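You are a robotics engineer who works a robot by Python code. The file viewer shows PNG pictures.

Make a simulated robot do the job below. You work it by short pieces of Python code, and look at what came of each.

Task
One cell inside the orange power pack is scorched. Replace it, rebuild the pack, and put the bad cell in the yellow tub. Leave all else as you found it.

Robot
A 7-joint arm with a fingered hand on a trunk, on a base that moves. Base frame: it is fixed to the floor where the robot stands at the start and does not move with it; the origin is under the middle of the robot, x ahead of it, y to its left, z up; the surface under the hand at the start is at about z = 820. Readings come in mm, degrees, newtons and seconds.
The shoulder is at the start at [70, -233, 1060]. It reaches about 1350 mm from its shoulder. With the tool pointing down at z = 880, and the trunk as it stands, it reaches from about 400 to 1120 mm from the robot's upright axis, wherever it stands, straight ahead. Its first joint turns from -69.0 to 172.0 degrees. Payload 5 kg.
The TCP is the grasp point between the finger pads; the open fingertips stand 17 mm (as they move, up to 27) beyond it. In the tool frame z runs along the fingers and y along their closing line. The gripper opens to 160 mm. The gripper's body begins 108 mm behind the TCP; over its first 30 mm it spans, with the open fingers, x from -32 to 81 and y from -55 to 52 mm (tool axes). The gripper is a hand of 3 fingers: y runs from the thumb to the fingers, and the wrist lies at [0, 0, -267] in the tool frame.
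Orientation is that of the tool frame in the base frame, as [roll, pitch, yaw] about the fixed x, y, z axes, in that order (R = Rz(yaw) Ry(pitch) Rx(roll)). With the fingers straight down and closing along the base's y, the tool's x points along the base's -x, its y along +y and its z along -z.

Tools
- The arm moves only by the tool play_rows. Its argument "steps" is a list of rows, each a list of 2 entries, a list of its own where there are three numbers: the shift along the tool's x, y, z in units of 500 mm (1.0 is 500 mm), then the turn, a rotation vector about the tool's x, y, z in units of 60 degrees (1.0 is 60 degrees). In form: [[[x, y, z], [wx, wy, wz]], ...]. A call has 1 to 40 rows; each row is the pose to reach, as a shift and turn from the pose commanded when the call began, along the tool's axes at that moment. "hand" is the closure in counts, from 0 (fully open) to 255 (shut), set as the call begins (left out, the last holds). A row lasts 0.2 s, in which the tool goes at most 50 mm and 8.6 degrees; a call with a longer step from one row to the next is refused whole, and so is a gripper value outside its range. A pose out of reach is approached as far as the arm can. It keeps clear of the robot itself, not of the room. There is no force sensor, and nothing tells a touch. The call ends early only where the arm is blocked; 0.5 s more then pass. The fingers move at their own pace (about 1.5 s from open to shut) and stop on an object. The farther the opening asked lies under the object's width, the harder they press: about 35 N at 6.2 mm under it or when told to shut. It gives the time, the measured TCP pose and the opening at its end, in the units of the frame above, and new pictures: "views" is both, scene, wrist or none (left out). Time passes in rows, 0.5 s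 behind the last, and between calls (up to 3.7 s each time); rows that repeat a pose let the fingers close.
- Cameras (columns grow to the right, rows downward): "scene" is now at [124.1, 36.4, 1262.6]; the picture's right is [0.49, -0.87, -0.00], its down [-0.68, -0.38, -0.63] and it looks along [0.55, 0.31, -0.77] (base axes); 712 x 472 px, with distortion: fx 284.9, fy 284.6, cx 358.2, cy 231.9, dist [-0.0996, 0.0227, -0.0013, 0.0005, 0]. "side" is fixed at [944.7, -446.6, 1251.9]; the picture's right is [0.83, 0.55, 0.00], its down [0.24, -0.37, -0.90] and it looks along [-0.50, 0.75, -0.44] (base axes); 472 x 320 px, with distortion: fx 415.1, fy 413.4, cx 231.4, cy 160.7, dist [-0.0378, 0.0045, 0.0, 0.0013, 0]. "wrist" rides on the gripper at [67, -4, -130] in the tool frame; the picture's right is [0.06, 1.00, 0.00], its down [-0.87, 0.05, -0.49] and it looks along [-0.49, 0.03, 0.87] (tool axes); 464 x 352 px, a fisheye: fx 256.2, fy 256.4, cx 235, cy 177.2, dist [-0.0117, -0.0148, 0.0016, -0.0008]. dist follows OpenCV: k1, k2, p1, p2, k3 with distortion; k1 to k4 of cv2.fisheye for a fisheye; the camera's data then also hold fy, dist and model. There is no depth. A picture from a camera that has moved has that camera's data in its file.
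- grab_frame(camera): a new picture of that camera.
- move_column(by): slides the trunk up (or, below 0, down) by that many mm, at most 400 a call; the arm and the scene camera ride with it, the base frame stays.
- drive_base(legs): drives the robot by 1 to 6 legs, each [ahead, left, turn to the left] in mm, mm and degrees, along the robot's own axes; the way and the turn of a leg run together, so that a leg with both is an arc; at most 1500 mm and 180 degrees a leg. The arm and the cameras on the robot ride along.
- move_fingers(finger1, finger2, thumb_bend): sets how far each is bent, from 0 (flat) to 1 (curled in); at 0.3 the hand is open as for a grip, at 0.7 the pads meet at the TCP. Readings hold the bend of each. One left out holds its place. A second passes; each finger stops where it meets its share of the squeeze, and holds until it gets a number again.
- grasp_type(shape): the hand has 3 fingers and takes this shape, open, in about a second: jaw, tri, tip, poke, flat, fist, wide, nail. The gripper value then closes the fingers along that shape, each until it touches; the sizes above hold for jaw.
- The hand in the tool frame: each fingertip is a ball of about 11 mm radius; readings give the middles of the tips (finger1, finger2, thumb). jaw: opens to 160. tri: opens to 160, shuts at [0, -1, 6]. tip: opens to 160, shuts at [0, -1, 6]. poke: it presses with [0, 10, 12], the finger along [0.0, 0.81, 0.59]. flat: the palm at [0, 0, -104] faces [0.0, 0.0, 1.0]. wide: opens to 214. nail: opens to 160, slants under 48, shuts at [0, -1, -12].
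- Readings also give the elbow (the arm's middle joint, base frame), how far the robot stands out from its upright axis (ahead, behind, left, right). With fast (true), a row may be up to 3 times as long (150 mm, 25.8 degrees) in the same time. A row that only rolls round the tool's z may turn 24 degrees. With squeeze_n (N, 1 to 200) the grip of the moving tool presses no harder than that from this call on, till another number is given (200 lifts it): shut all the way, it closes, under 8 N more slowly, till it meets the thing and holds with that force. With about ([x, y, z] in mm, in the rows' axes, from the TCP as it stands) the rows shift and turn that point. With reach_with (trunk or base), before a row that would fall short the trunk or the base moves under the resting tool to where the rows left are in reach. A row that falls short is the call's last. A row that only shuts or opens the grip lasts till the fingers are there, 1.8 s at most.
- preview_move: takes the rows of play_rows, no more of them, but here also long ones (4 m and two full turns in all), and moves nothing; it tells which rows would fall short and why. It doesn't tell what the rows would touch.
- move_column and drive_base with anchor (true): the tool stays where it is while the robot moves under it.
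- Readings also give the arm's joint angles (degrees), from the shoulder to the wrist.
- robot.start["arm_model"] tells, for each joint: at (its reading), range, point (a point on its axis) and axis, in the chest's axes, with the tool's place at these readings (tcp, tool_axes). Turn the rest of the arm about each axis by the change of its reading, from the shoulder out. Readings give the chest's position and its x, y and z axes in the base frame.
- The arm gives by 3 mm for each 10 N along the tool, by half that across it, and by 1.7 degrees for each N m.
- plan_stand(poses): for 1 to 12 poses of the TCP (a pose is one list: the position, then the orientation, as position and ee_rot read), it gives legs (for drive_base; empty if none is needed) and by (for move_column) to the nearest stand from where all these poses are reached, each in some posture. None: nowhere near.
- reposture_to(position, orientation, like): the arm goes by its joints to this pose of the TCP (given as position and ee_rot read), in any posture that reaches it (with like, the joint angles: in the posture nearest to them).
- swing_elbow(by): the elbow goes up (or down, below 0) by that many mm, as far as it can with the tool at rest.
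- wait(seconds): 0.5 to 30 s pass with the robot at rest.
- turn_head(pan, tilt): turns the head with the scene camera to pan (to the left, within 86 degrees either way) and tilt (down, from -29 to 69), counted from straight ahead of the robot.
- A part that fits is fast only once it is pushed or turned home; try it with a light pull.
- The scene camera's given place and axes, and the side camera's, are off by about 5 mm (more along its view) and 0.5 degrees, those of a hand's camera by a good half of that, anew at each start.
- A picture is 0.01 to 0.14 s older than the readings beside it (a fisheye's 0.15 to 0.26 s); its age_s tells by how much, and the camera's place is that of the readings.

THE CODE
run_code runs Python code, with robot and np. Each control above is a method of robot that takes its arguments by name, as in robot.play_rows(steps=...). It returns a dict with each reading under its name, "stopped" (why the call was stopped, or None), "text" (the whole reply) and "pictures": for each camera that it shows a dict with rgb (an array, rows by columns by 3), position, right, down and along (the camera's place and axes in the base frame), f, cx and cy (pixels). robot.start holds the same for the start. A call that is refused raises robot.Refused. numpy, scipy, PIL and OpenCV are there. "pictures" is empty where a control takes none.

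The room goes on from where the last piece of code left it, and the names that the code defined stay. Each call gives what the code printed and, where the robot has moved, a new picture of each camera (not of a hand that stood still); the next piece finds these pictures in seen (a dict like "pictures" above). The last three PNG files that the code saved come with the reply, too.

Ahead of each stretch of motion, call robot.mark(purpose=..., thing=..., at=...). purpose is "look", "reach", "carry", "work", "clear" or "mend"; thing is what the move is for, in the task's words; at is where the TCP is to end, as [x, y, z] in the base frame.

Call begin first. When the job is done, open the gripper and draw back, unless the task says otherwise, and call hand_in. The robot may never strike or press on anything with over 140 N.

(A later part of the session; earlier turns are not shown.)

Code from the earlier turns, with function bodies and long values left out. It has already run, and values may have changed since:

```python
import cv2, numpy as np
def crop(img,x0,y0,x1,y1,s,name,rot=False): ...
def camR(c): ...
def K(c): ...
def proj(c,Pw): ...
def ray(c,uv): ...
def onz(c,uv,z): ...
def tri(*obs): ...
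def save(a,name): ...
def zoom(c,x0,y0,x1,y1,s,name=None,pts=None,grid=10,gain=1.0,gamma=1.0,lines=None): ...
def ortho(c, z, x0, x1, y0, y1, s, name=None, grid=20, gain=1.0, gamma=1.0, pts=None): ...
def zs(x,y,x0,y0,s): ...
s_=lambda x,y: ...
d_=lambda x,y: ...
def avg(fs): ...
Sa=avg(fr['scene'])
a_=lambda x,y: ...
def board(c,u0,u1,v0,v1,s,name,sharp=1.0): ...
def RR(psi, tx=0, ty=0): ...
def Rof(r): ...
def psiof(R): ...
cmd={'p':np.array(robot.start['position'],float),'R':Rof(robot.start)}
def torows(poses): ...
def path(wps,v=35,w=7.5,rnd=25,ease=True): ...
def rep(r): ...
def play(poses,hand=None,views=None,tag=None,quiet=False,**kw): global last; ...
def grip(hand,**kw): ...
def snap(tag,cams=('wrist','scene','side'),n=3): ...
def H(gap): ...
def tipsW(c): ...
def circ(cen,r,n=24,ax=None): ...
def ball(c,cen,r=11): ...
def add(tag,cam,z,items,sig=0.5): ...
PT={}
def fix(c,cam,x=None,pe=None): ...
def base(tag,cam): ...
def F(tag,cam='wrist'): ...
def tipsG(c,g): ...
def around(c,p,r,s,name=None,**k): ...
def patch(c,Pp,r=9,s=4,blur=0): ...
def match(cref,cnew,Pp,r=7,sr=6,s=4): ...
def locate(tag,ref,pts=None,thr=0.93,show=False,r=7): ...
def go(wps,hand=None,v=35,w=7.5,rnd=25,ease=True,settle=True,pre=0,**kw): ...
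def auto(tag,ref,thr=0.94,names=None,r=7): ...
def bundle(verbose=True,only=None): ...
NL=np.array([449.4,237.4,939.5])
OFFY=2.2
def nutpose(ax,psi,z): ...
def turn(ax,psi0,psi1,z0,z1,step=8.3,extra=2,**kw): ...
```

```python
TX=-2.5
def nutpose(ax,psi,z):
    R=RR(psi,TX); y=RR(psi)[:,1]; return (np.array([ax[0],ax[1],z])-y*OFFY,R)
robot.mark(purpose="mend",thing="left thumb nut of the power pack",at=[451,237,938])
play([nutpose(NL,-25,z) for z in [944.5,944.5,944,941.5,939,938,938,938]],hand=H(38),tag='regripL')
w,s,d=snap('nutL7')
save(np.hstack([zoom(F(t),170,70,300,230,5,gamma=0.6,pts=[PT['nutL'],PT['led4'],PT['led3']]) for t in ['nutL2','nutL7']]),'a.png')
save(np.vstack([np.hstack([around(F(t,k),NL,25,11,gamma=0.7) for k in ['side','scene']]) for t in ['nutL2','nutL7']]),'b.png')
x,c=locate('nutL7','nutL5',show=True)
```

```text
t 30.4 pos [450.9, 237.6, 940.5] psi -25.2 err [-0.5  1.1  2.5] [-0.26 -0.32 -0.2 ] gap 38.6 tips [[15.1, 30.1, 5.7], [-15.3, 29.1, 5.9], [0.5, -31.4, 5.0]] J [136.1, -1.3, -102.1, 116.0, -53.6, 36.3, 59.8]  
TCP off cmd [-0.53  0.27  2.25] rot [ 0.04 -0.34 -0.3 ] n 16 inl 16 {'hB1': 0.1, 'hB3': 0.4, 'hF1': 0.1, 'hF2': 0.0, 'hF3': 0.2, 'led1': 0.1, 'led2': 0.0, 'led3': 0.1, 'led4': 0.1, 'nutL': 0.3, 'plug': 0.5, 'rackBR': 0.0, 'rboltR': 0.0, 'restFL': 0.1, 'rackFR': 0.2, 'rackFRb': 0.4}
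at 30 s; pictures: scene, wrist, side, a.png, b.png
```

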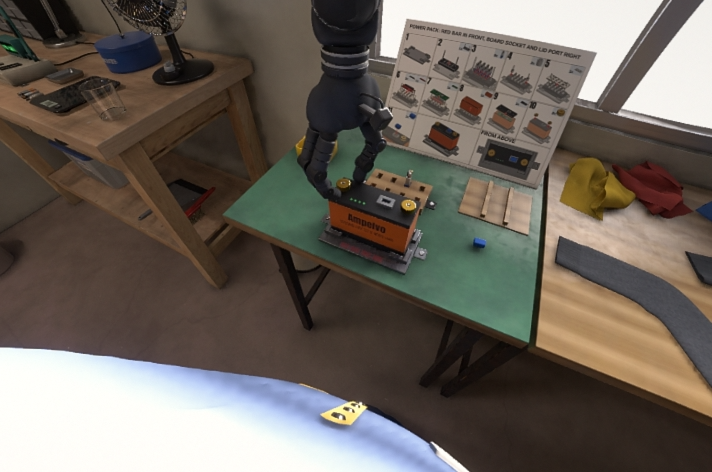

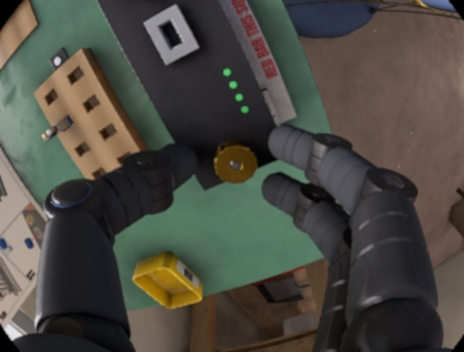

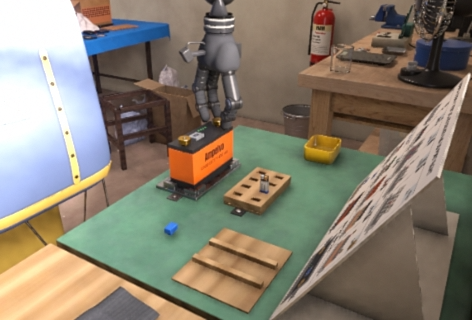

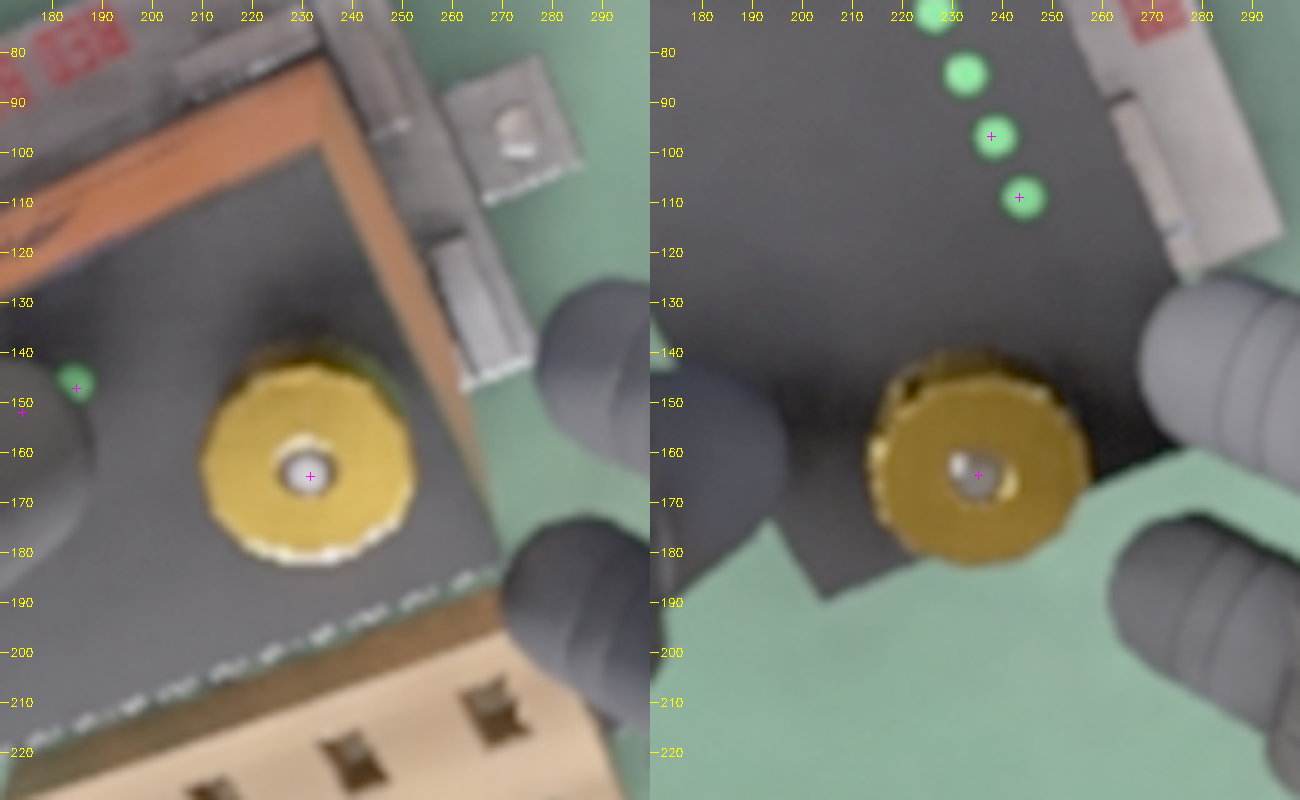

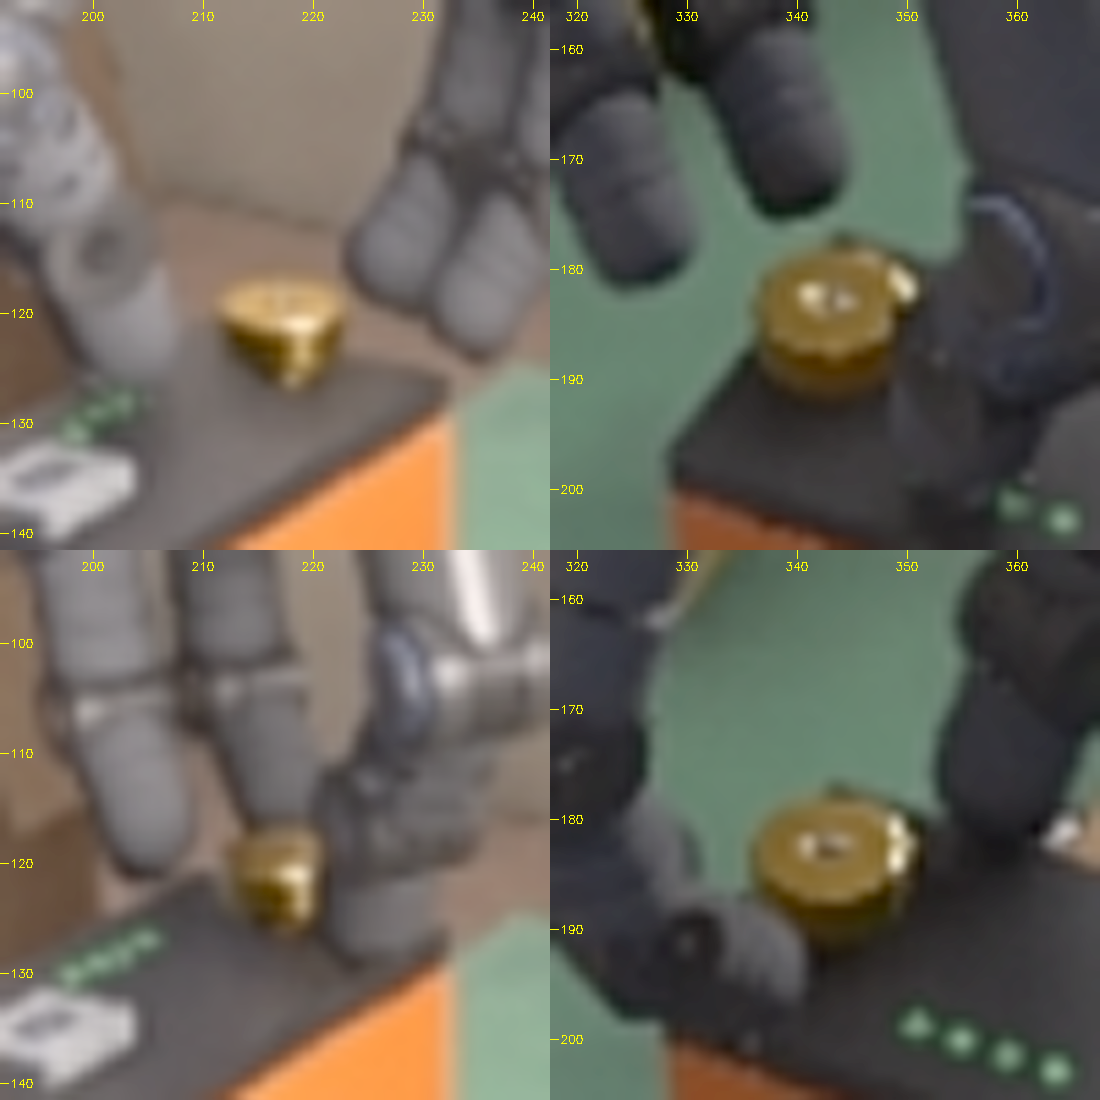

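```python
robot.mark(purpose="work",thing="left thumb nut of the power pack",at=[449,237,940])
play([nutpose(NL,-25,939.4)]*5,hand=255,squeeze_n=15,tag='gripL2')
w,s,d=snap('nutL8')
turn(NL,-25,155,939.5,939.8,tag='turnL2')
w,s,d=snap('nutL9')
save(np.hstack([zoom(F(t),170,70,300,230,5,gamma=0.6,pts=[PT['nutL'],PT['led4'],PT['led3']]) for t in ['nutL8','nutL9']]),'a.png')
save(np.vstack([np.hstack([around(F(t,k),NL,25,11,gamma=0.7) for k in ['side','scene']]) for t in ['nutL8','nutL9']]),'b.png')
x,c=locate('nutL8','nutL5');x,c=locate('nutL9','nutL1',show=True)
```

```text
t 31.9 pos [451.1, 237.9, 941.0] psi -25.1 err [-0.3  1.4  1.6] [-0.04 -0.09 -0.1 ] gap 14.0 tips [[15.1, 16.8, 6.2], [-14.7, 15.8, 5.9], [0.3, -19.3, 4.8]] J [136.5, -1.2, -102.3, 115.9, -53.0, 36.6, 59.8]  
t 37.0 pos [445.9, 240.1, 941.1] psi 154.9 err [-1.5  1.8  1.3] [ 0.09 -0.04 -0.1 ] gap 14.0 tips [[14.6, 16.2, 6.2], [-15.4, 16.4, 5.8], [0.2, -18.0, 3.5]] J [152.1, -7.3, -114.1, 118.0, -32.7, 38.3, -112.6]  
TCP off cmd [-0.97  0.88  2.  ] rot [ 0.14 -0.24 -0.22] n 20 inl 18 
TCP off cmd [-0.83 -1.4  -2.71] rot [ 0.62 -0.58 -0.19] n 12 inl 9 {'hB1': 0.6, 'hB3': 0.3, 'hB4': 0.1, 'hF2': 0.3, 'hF3': 0.3, 'led4': 0.2, 'rackBL': 1.0, 'rackBR': 0.6, 'restBL': 0.2, 'restBR': 0.4, 'railLBl': 0.4, 'railLBr': 0.5}
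at 37 s; pictures: scene, wrist, side, a.png, b.png
```

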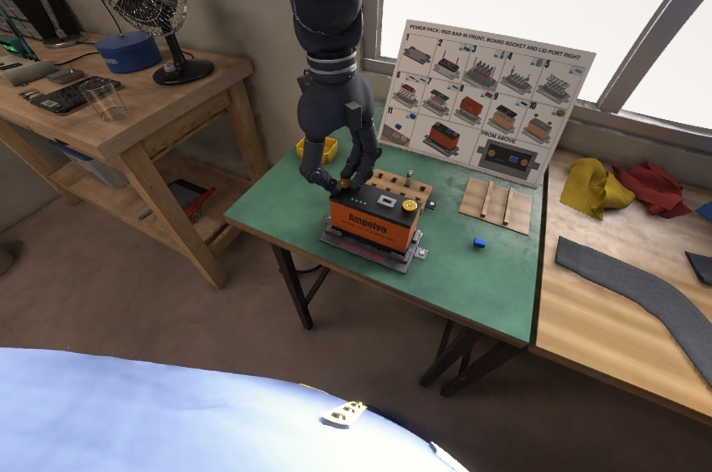

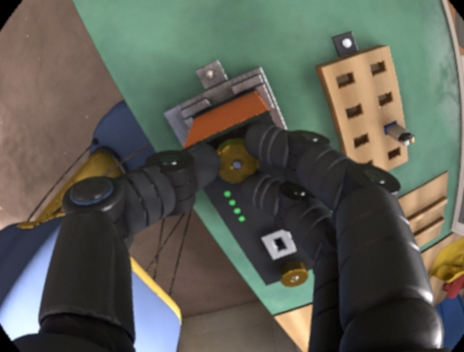

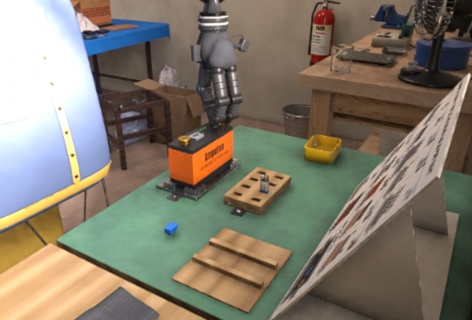

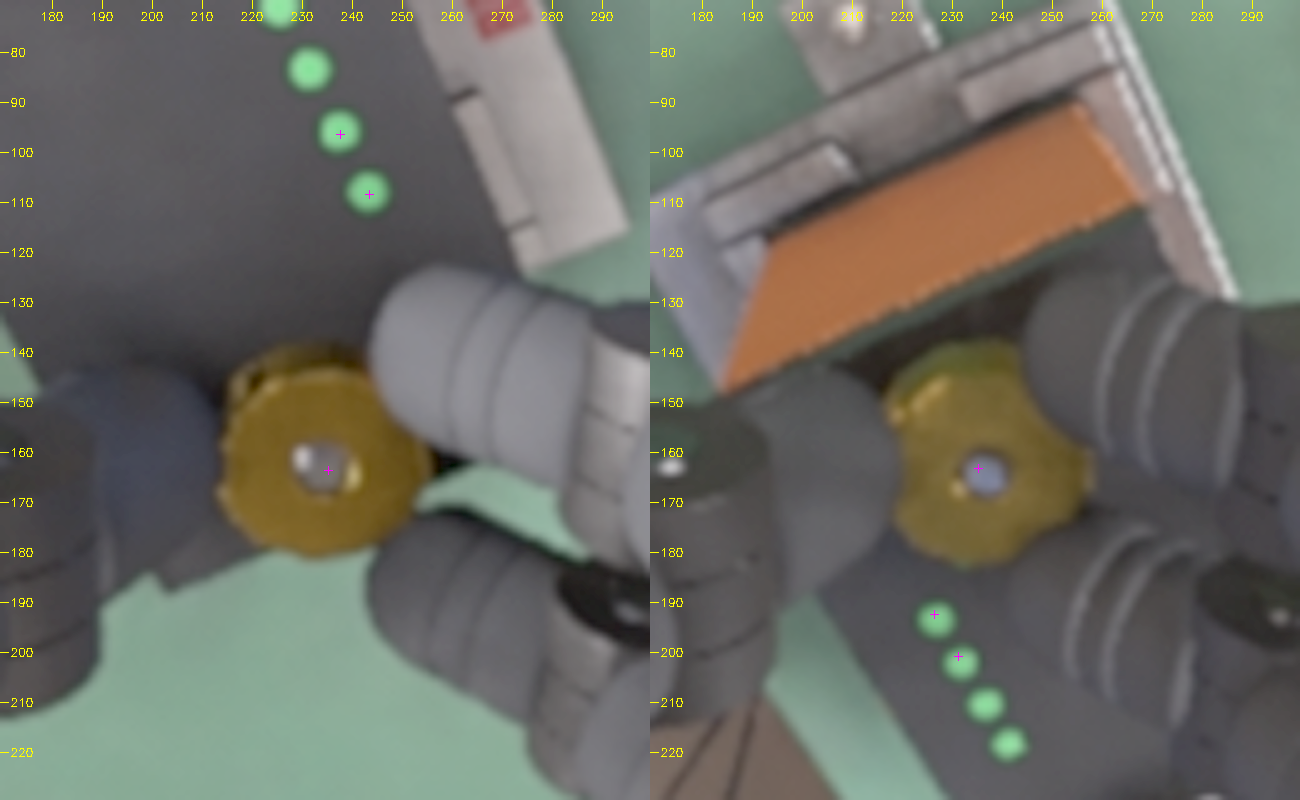

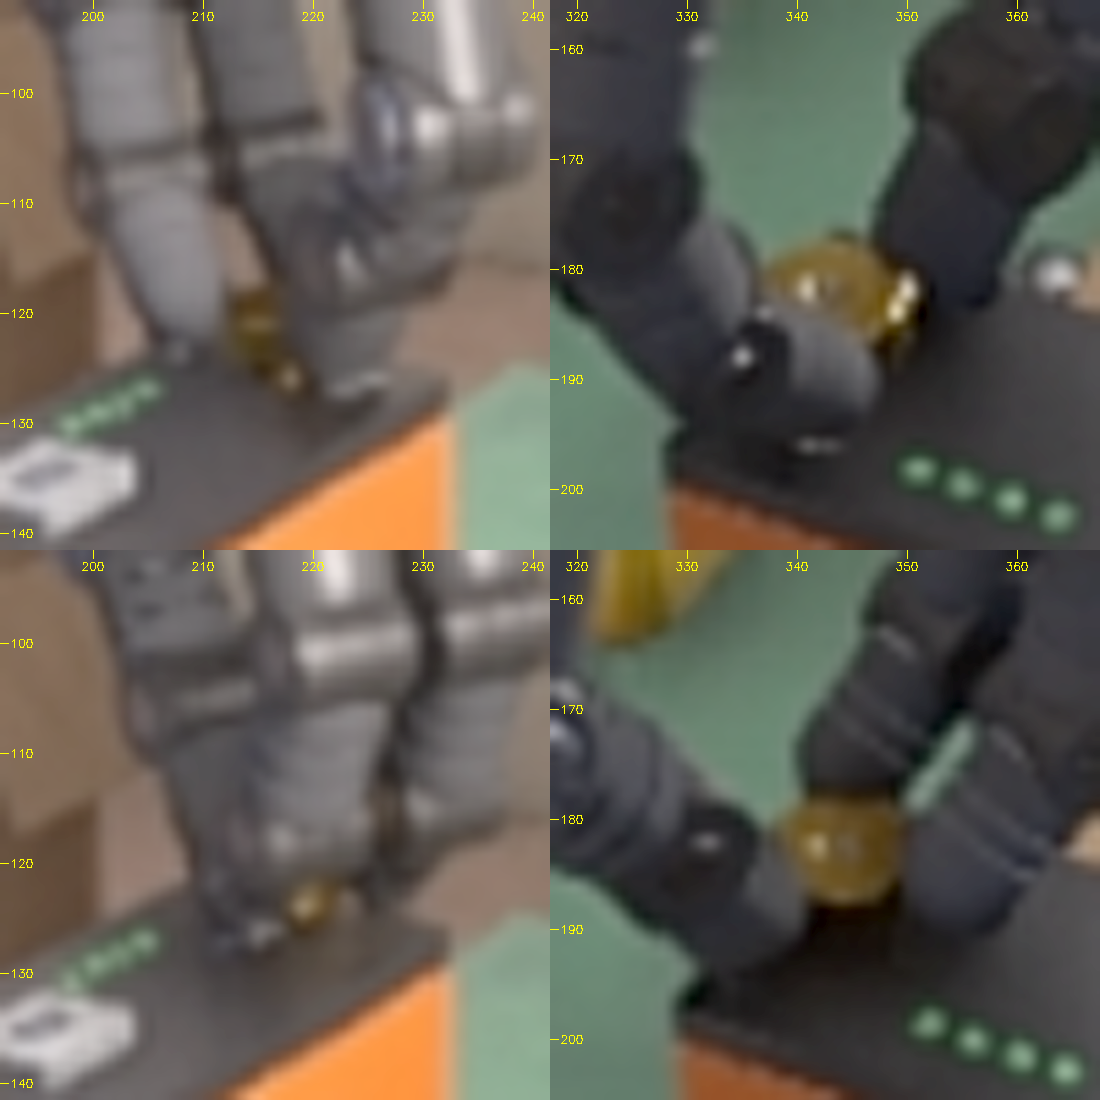

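```python
play([nutpose(NL,155,z) for z in [941,942.5,944,944,944]],tag='pullL2')
w,s,d=snap('nutL10')
save(np.hstack([zoom(F(t),170,100,300,260,5,gamma=0.6,pts=[PT['nutL'],PT['led4'],PT['led3']]) for t in ['nutL9','nutL10']]),'a.png')
save(np.vstack([np.hstack([around(F(t,k),NL,25,11,gamma=0.7) for k in ['side','scene']]) for t in ['nutL9','nutL10']]),'b.png')
x,c=locate('nutL10','nutL9',show=True)
```

```text
t 38.5 pos [446.7, 240.4, 943.7] psi 154.7 err [-0.7  2.1 -0.3] [ 0.22  0.01 -0.3 ] gap 13.9 tips [[14.6, 16.2, 6.2], [-14.8, 16.9, 5.5], [0.2, -18.0, 3.5]] J [152.2, -7.2, -114.0, 117.9, -32.8, 38.6, -112.5]  
TCP off cmd [-0.25  0.3  -2.06] rot [ 0.07 -0.14 -0.06] n 31 inl 21 {'boltR': 2.0, 'hB1': 0.4, 'hB3': 0.2, 'hB4': 0.1, 'hF1': 2.2, 'hF2': 0.3, 'hF3': 0.2, 'hF4': 0.2, 'led1': 0.1, 'led2': 0.1, 'led3': 0.1, 'led4': 0.1, 'lidBL': 0.1, 'lidBR': 1.5, 'lidFL': 1.3, 'lidFR': 0.6, 'nutR': 0.6, 'plug': 0.1, 'rackBL': 0.1, 'rackBR': 0.2, 'rboltL': 0.1, 'rboltR': 1.0, 'restBL': 0.3, 'restBR': 0.2, 'restFL': 1.0, 'baseBRb': 1.0, 'rackFL': 0.2, 'rackFR': 1.1, 'rackFRb': 1.1, 'railLBl': 0.3, 'railLBr': 0.2}
at 38 s; pictures: scene, wrist, side, a.png, b.png
```

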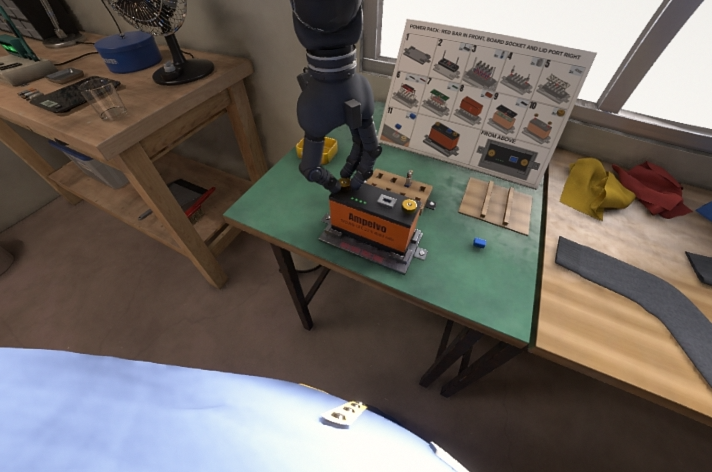

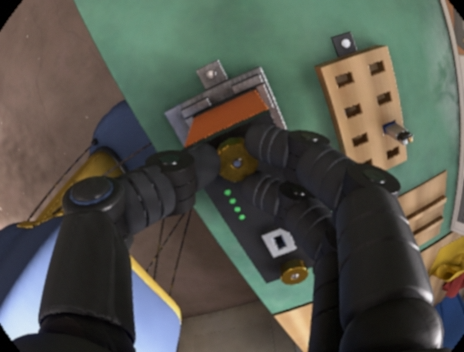

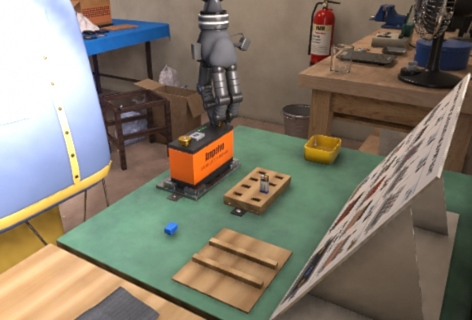

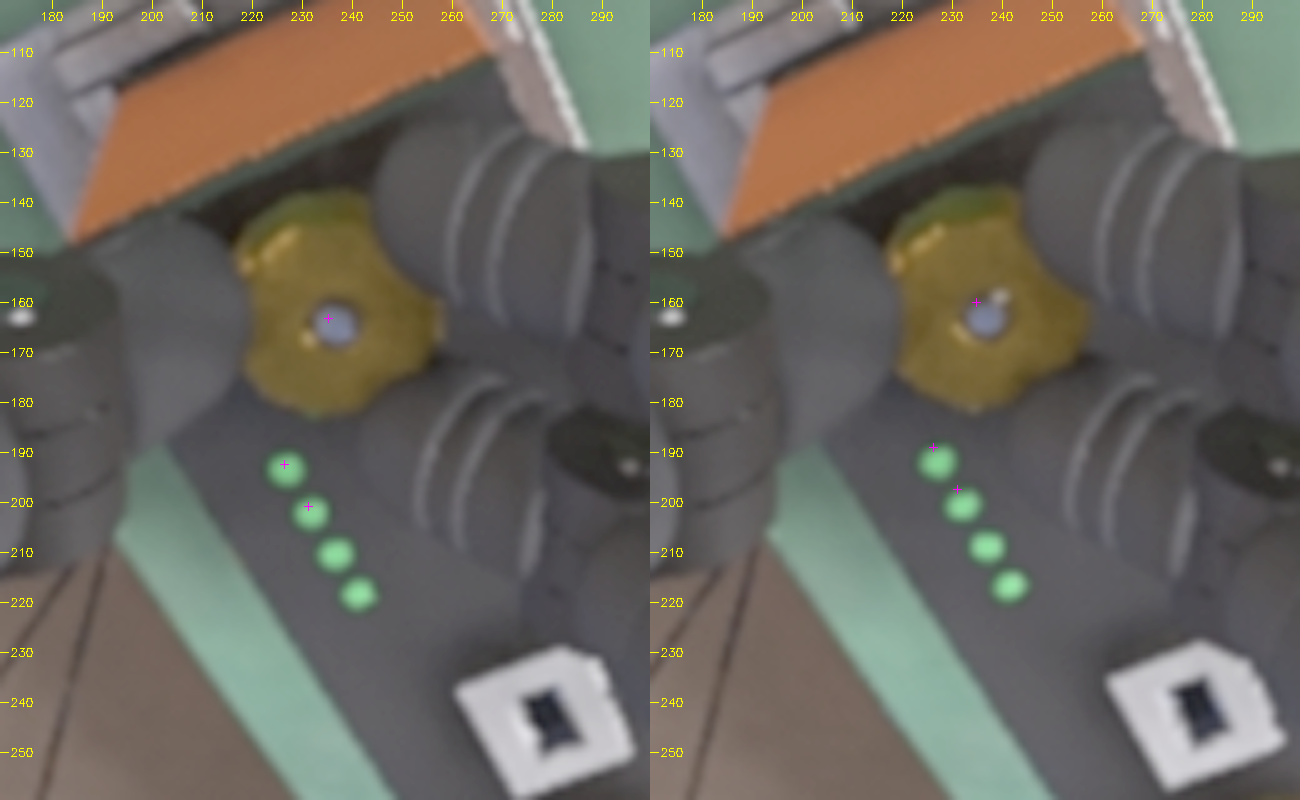

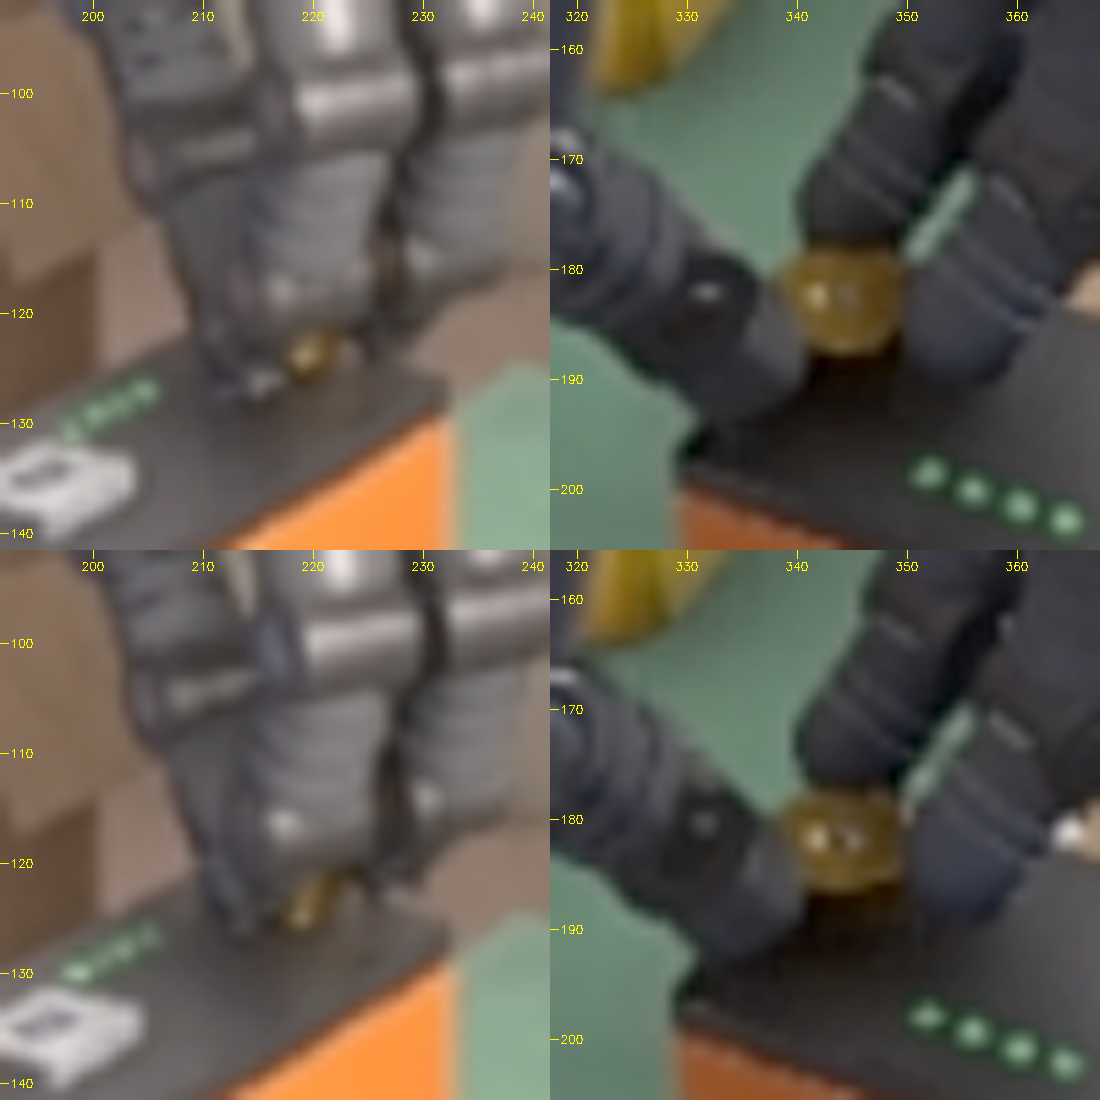

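```python
ims=[zoom(F(t),205,132,265,192,8,gamma=0.7,gain=1.3 if t!='nutL2' else 1,grid=5) for t in ['nutL2','nutL4','nutL7','nutL8','nutL9','nutL10']]
save(np.vstack([np.hstack(ims[:3]),np.hstack(ims[3:])]),'a.png')
zoom(F('nutL9'),150,20,464,320,4,'b.png',gamma=0.7,pts=list(PT.values()))
board(Sa,325,420,85,190,10,'c.png',0.5)
```

```text
at 38 s; pictures: a.png, b.png, c.png
```

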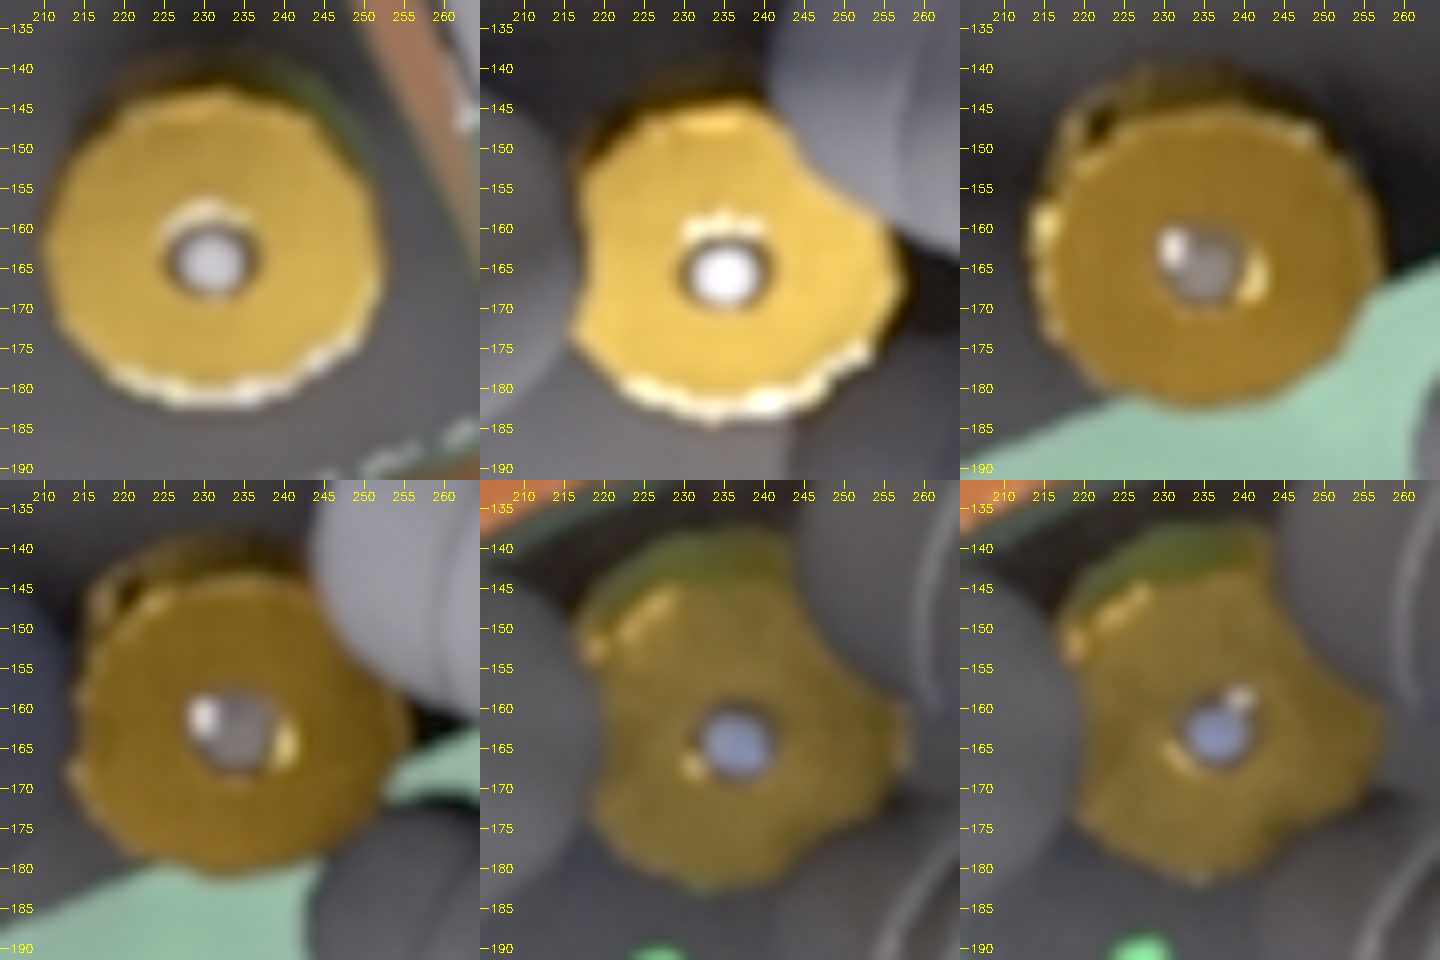

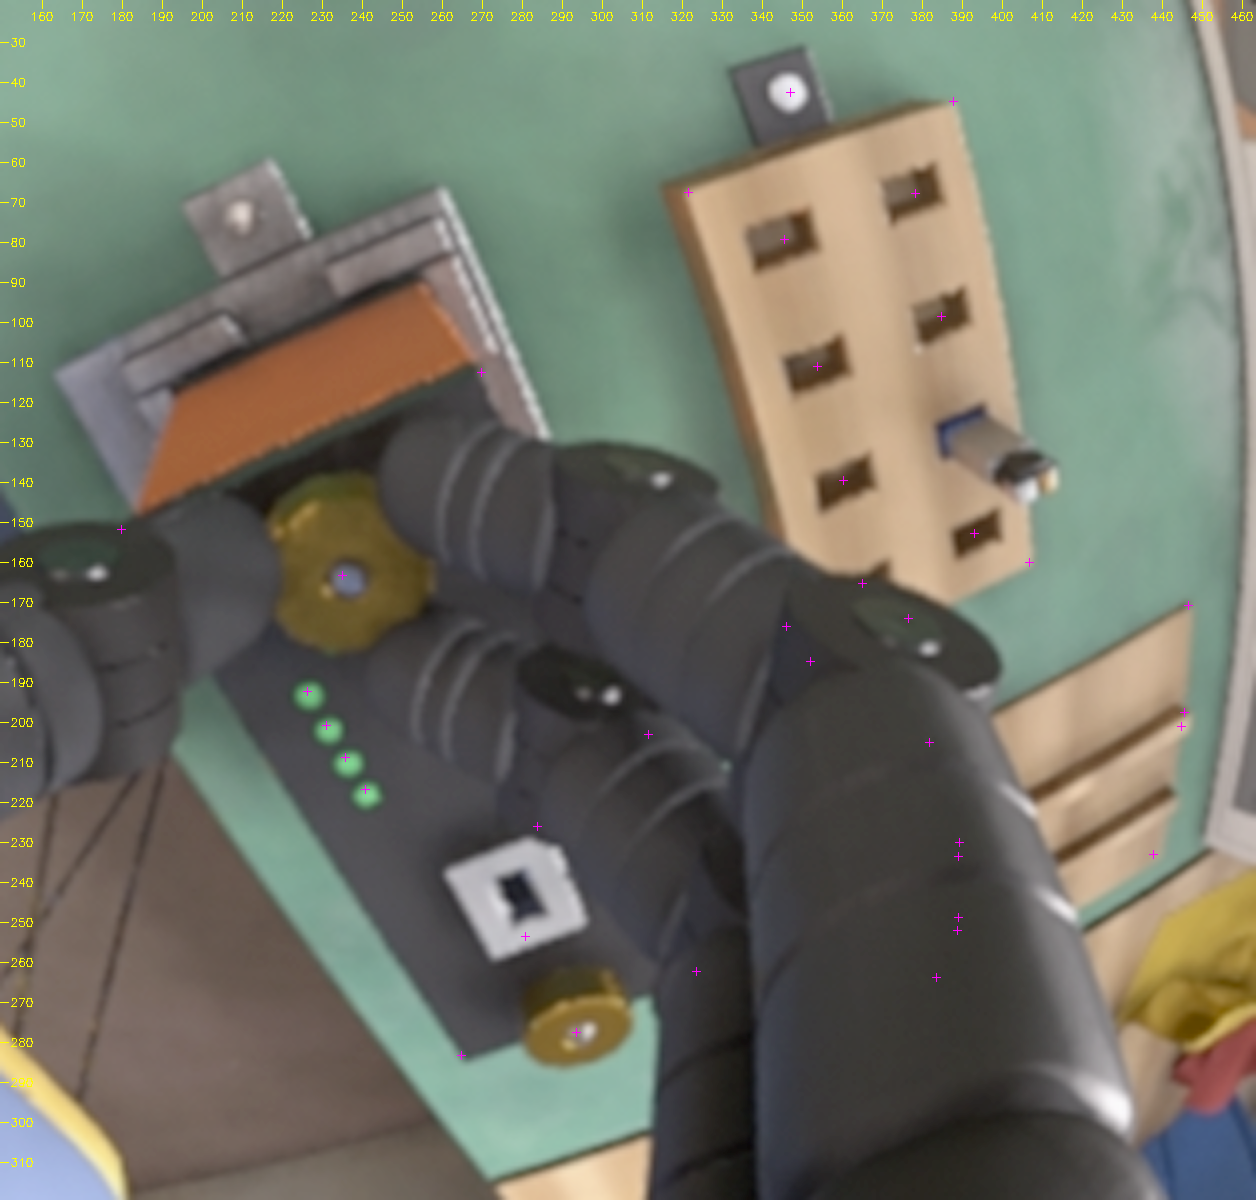

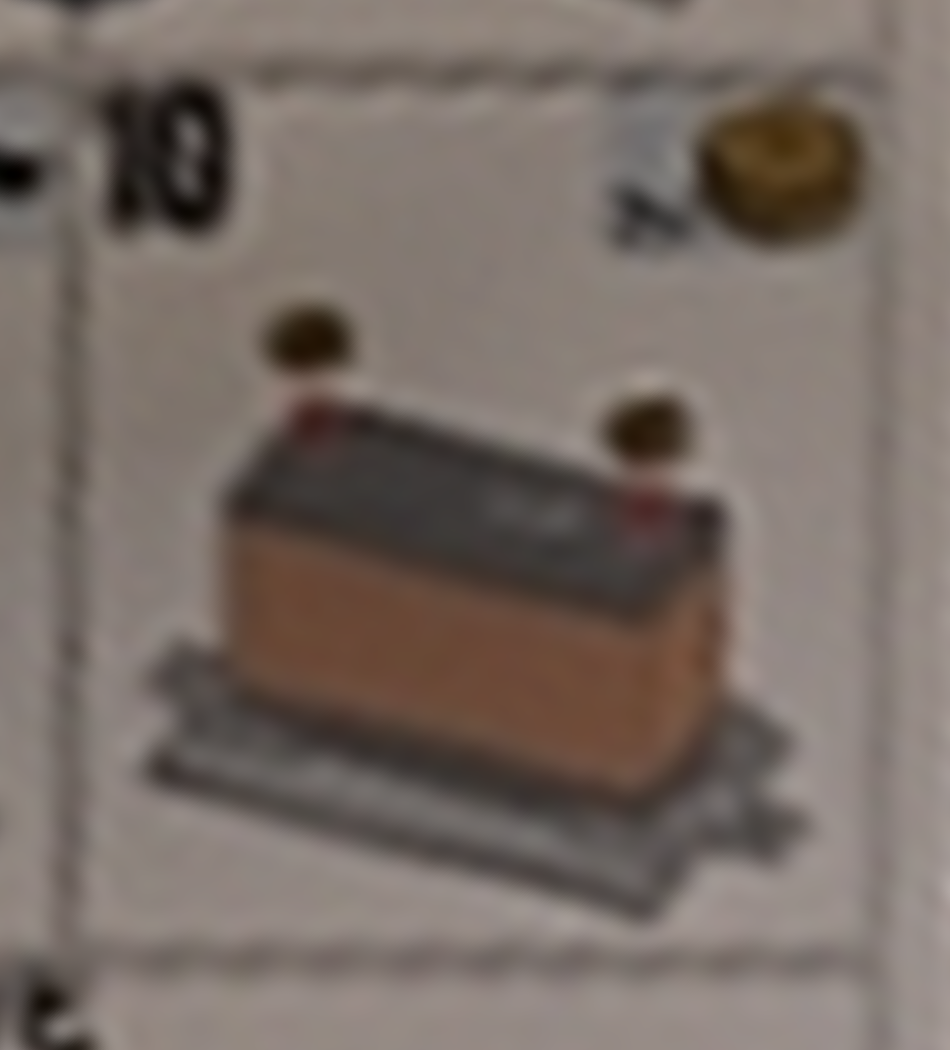

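```python
play([nutpose(NL,155,z) for z in [945.3,946.6,948,948,948]],tag='pullL3')
w,s,d=snap('nutL11')
save(np.hstack([zoom(F(t),170,100,300,260,5,gamma=0.6,pts=[PT['nutL'],PT['led4'],PT['led3']]) for t in ['nutL10','nutL11']]),'a.png')
save(np.vstack([np.hstack([around(F(t,k),NL,25,11,gamma=0.7) for k in ['side','scene']]) for t in ['nutL10','nutL11']]),'b.png')
FIXED=[n for n in PT if n[:2] in('hB','hF','ra','rb','re','bo','ba')]
x,c=locate('nutL11','nutL9',pts={n:PT[n] for n in FIXED},show=True)
```

```text
t 39.7 pos [447.6, 240.7, 949.8] psi 154.7 err [0.2 2.4 1.8] [ 0.31 -0.04 -0.3 ] gap 9.2 tips [[15.3, 12.6, 4.9], [-15.5, 12.2, 5.2], [-0.2, -10.0, 2.5]] J [152.5, -6.8, -113.8, 117.7, -32.9, 39.2, -112.7]  
TCP off cmd [-0.23  0.04 -0.47] rot [ 0.08 -0.23  0.01] n 17 inl 14 {'hB1': 0.3, 'hB3': 0.6, 'hB4': 0.3, 'hF2': 0.6, 'hF3': 0.4, 'hF4': 0.3, 'rackBL': 0.1, 'rackBR': 0.1, 'rboltL': 0.1, 'rboltR': 2.2, 'restBL': 0.1, 'restBR': 0.1, 'restFL': 2.1, 'rackFL': 0.2, 'rackFRb': 3.0, 'railLBl': 0.1, 'railLBr': 0.2}
at 40 s; pictures: scene, wrist, side, a.png, b.png
```

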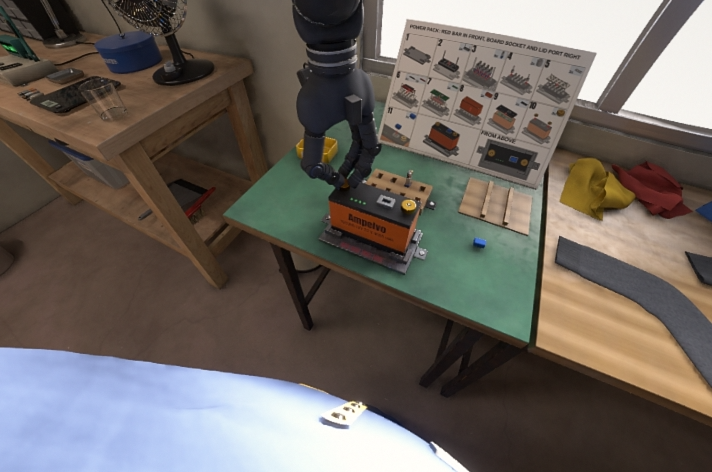

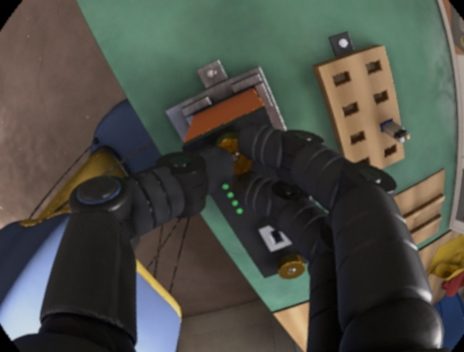

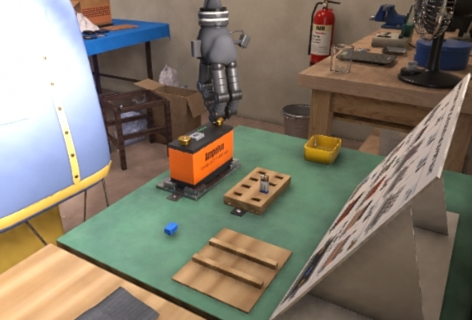

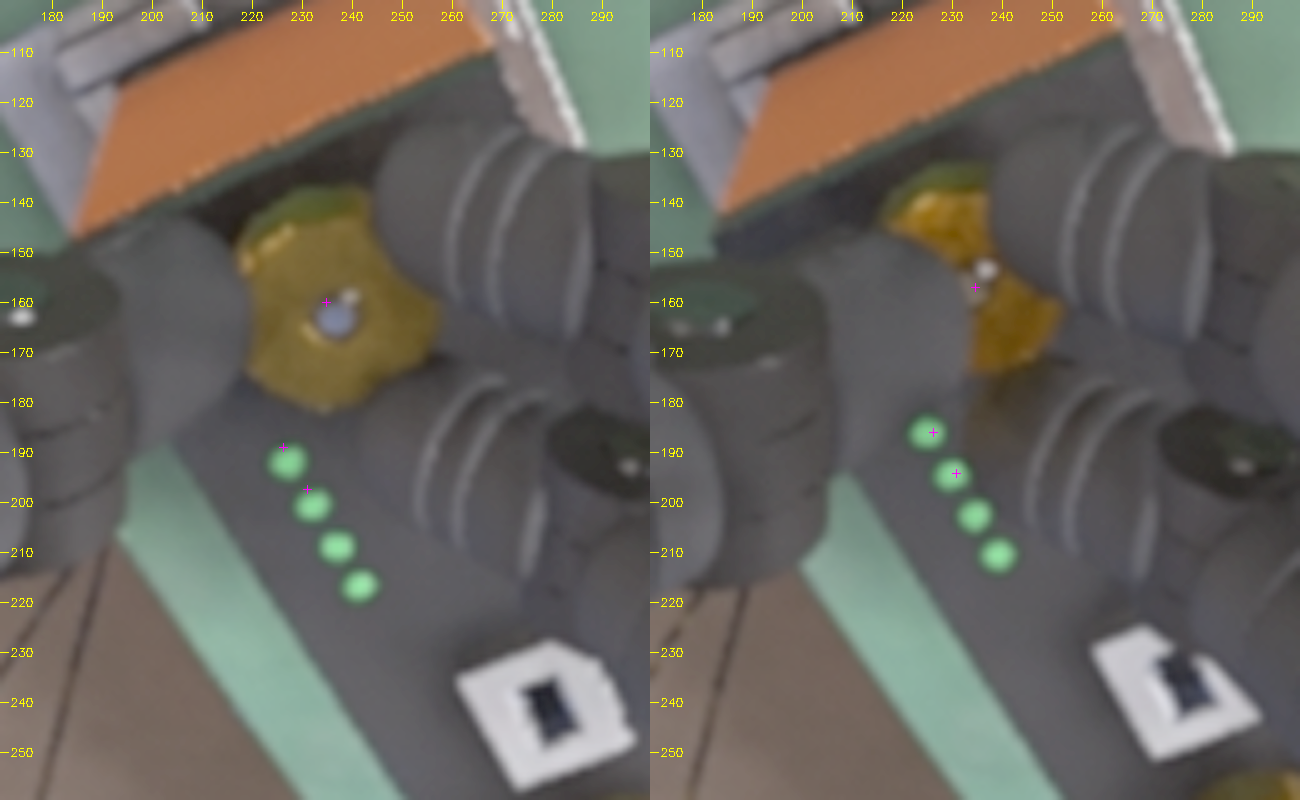

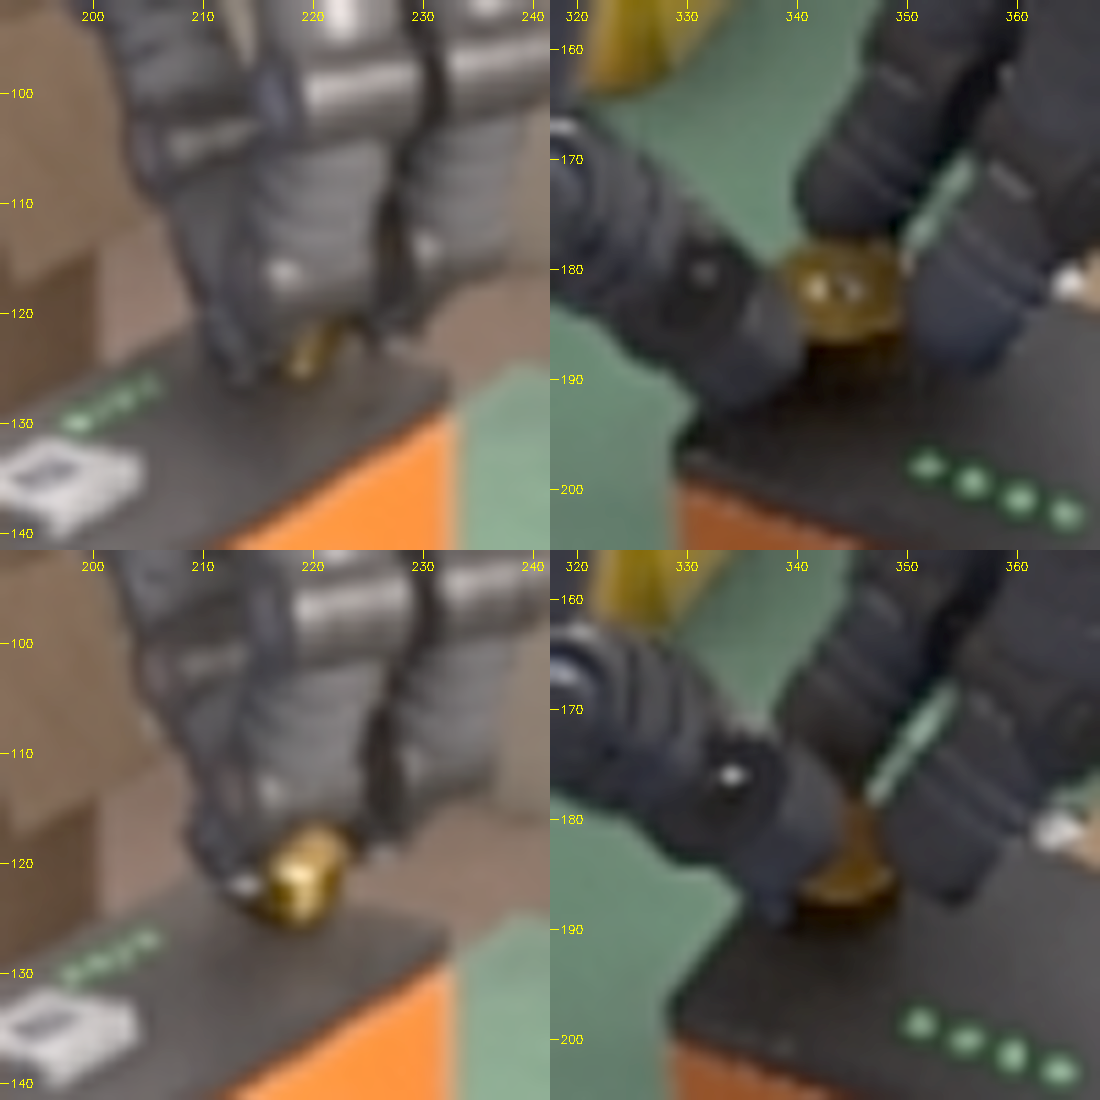

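```python
robot.mark(purpose="mend",thing="left thumb nut of the power pack",at=[449,237,975])
go([((448,238,972),RR(135)),((449.4,237.4,978),RR(2.8))],hand=H(60),w=8.2,rnd=10,tag='upL')
last=robot.grasp_type(shape='nail'); rep(last)
w,s,d=snap('nutL12')
save(np.vstack([np.hstack([around(F(t,k),NL,20,14,gamma=0.7) for k in ['side','scene']]) for t in ['plug9','nutL12']]),'b.png')
```

```text
t 44.2 pos [449.1, 238.1, 979.6] psi 2.6 err [-0.3  0.7  1.6] [-0.01  0.2  -0.2 ] gap 59.4 tips [[15.8, 40.1, 6.1], [-14.8, 40.5, 7.5], [-0.1, -42.1, 5.8]] J [138.1, -1.0, -99.0, 114.6, -57.7, 38.9, 30.6]  
t 45.1 pos [449.1, 238.0, 979.6] psi 2.8 err [-0.3  0.6  1.6] [-0.01  0.2  -0.  ] gap 150.5 tips [[14.5, 88.1, 7.5], [-15.0, 90.2, 7.1], [0.3, -89.5, 5.7]] J [138.1, -1.0, -99.0, 114.7, -57.7, 38.9, 30.5]
at 45 s; pictures: scene, wrist, side, b.png
```

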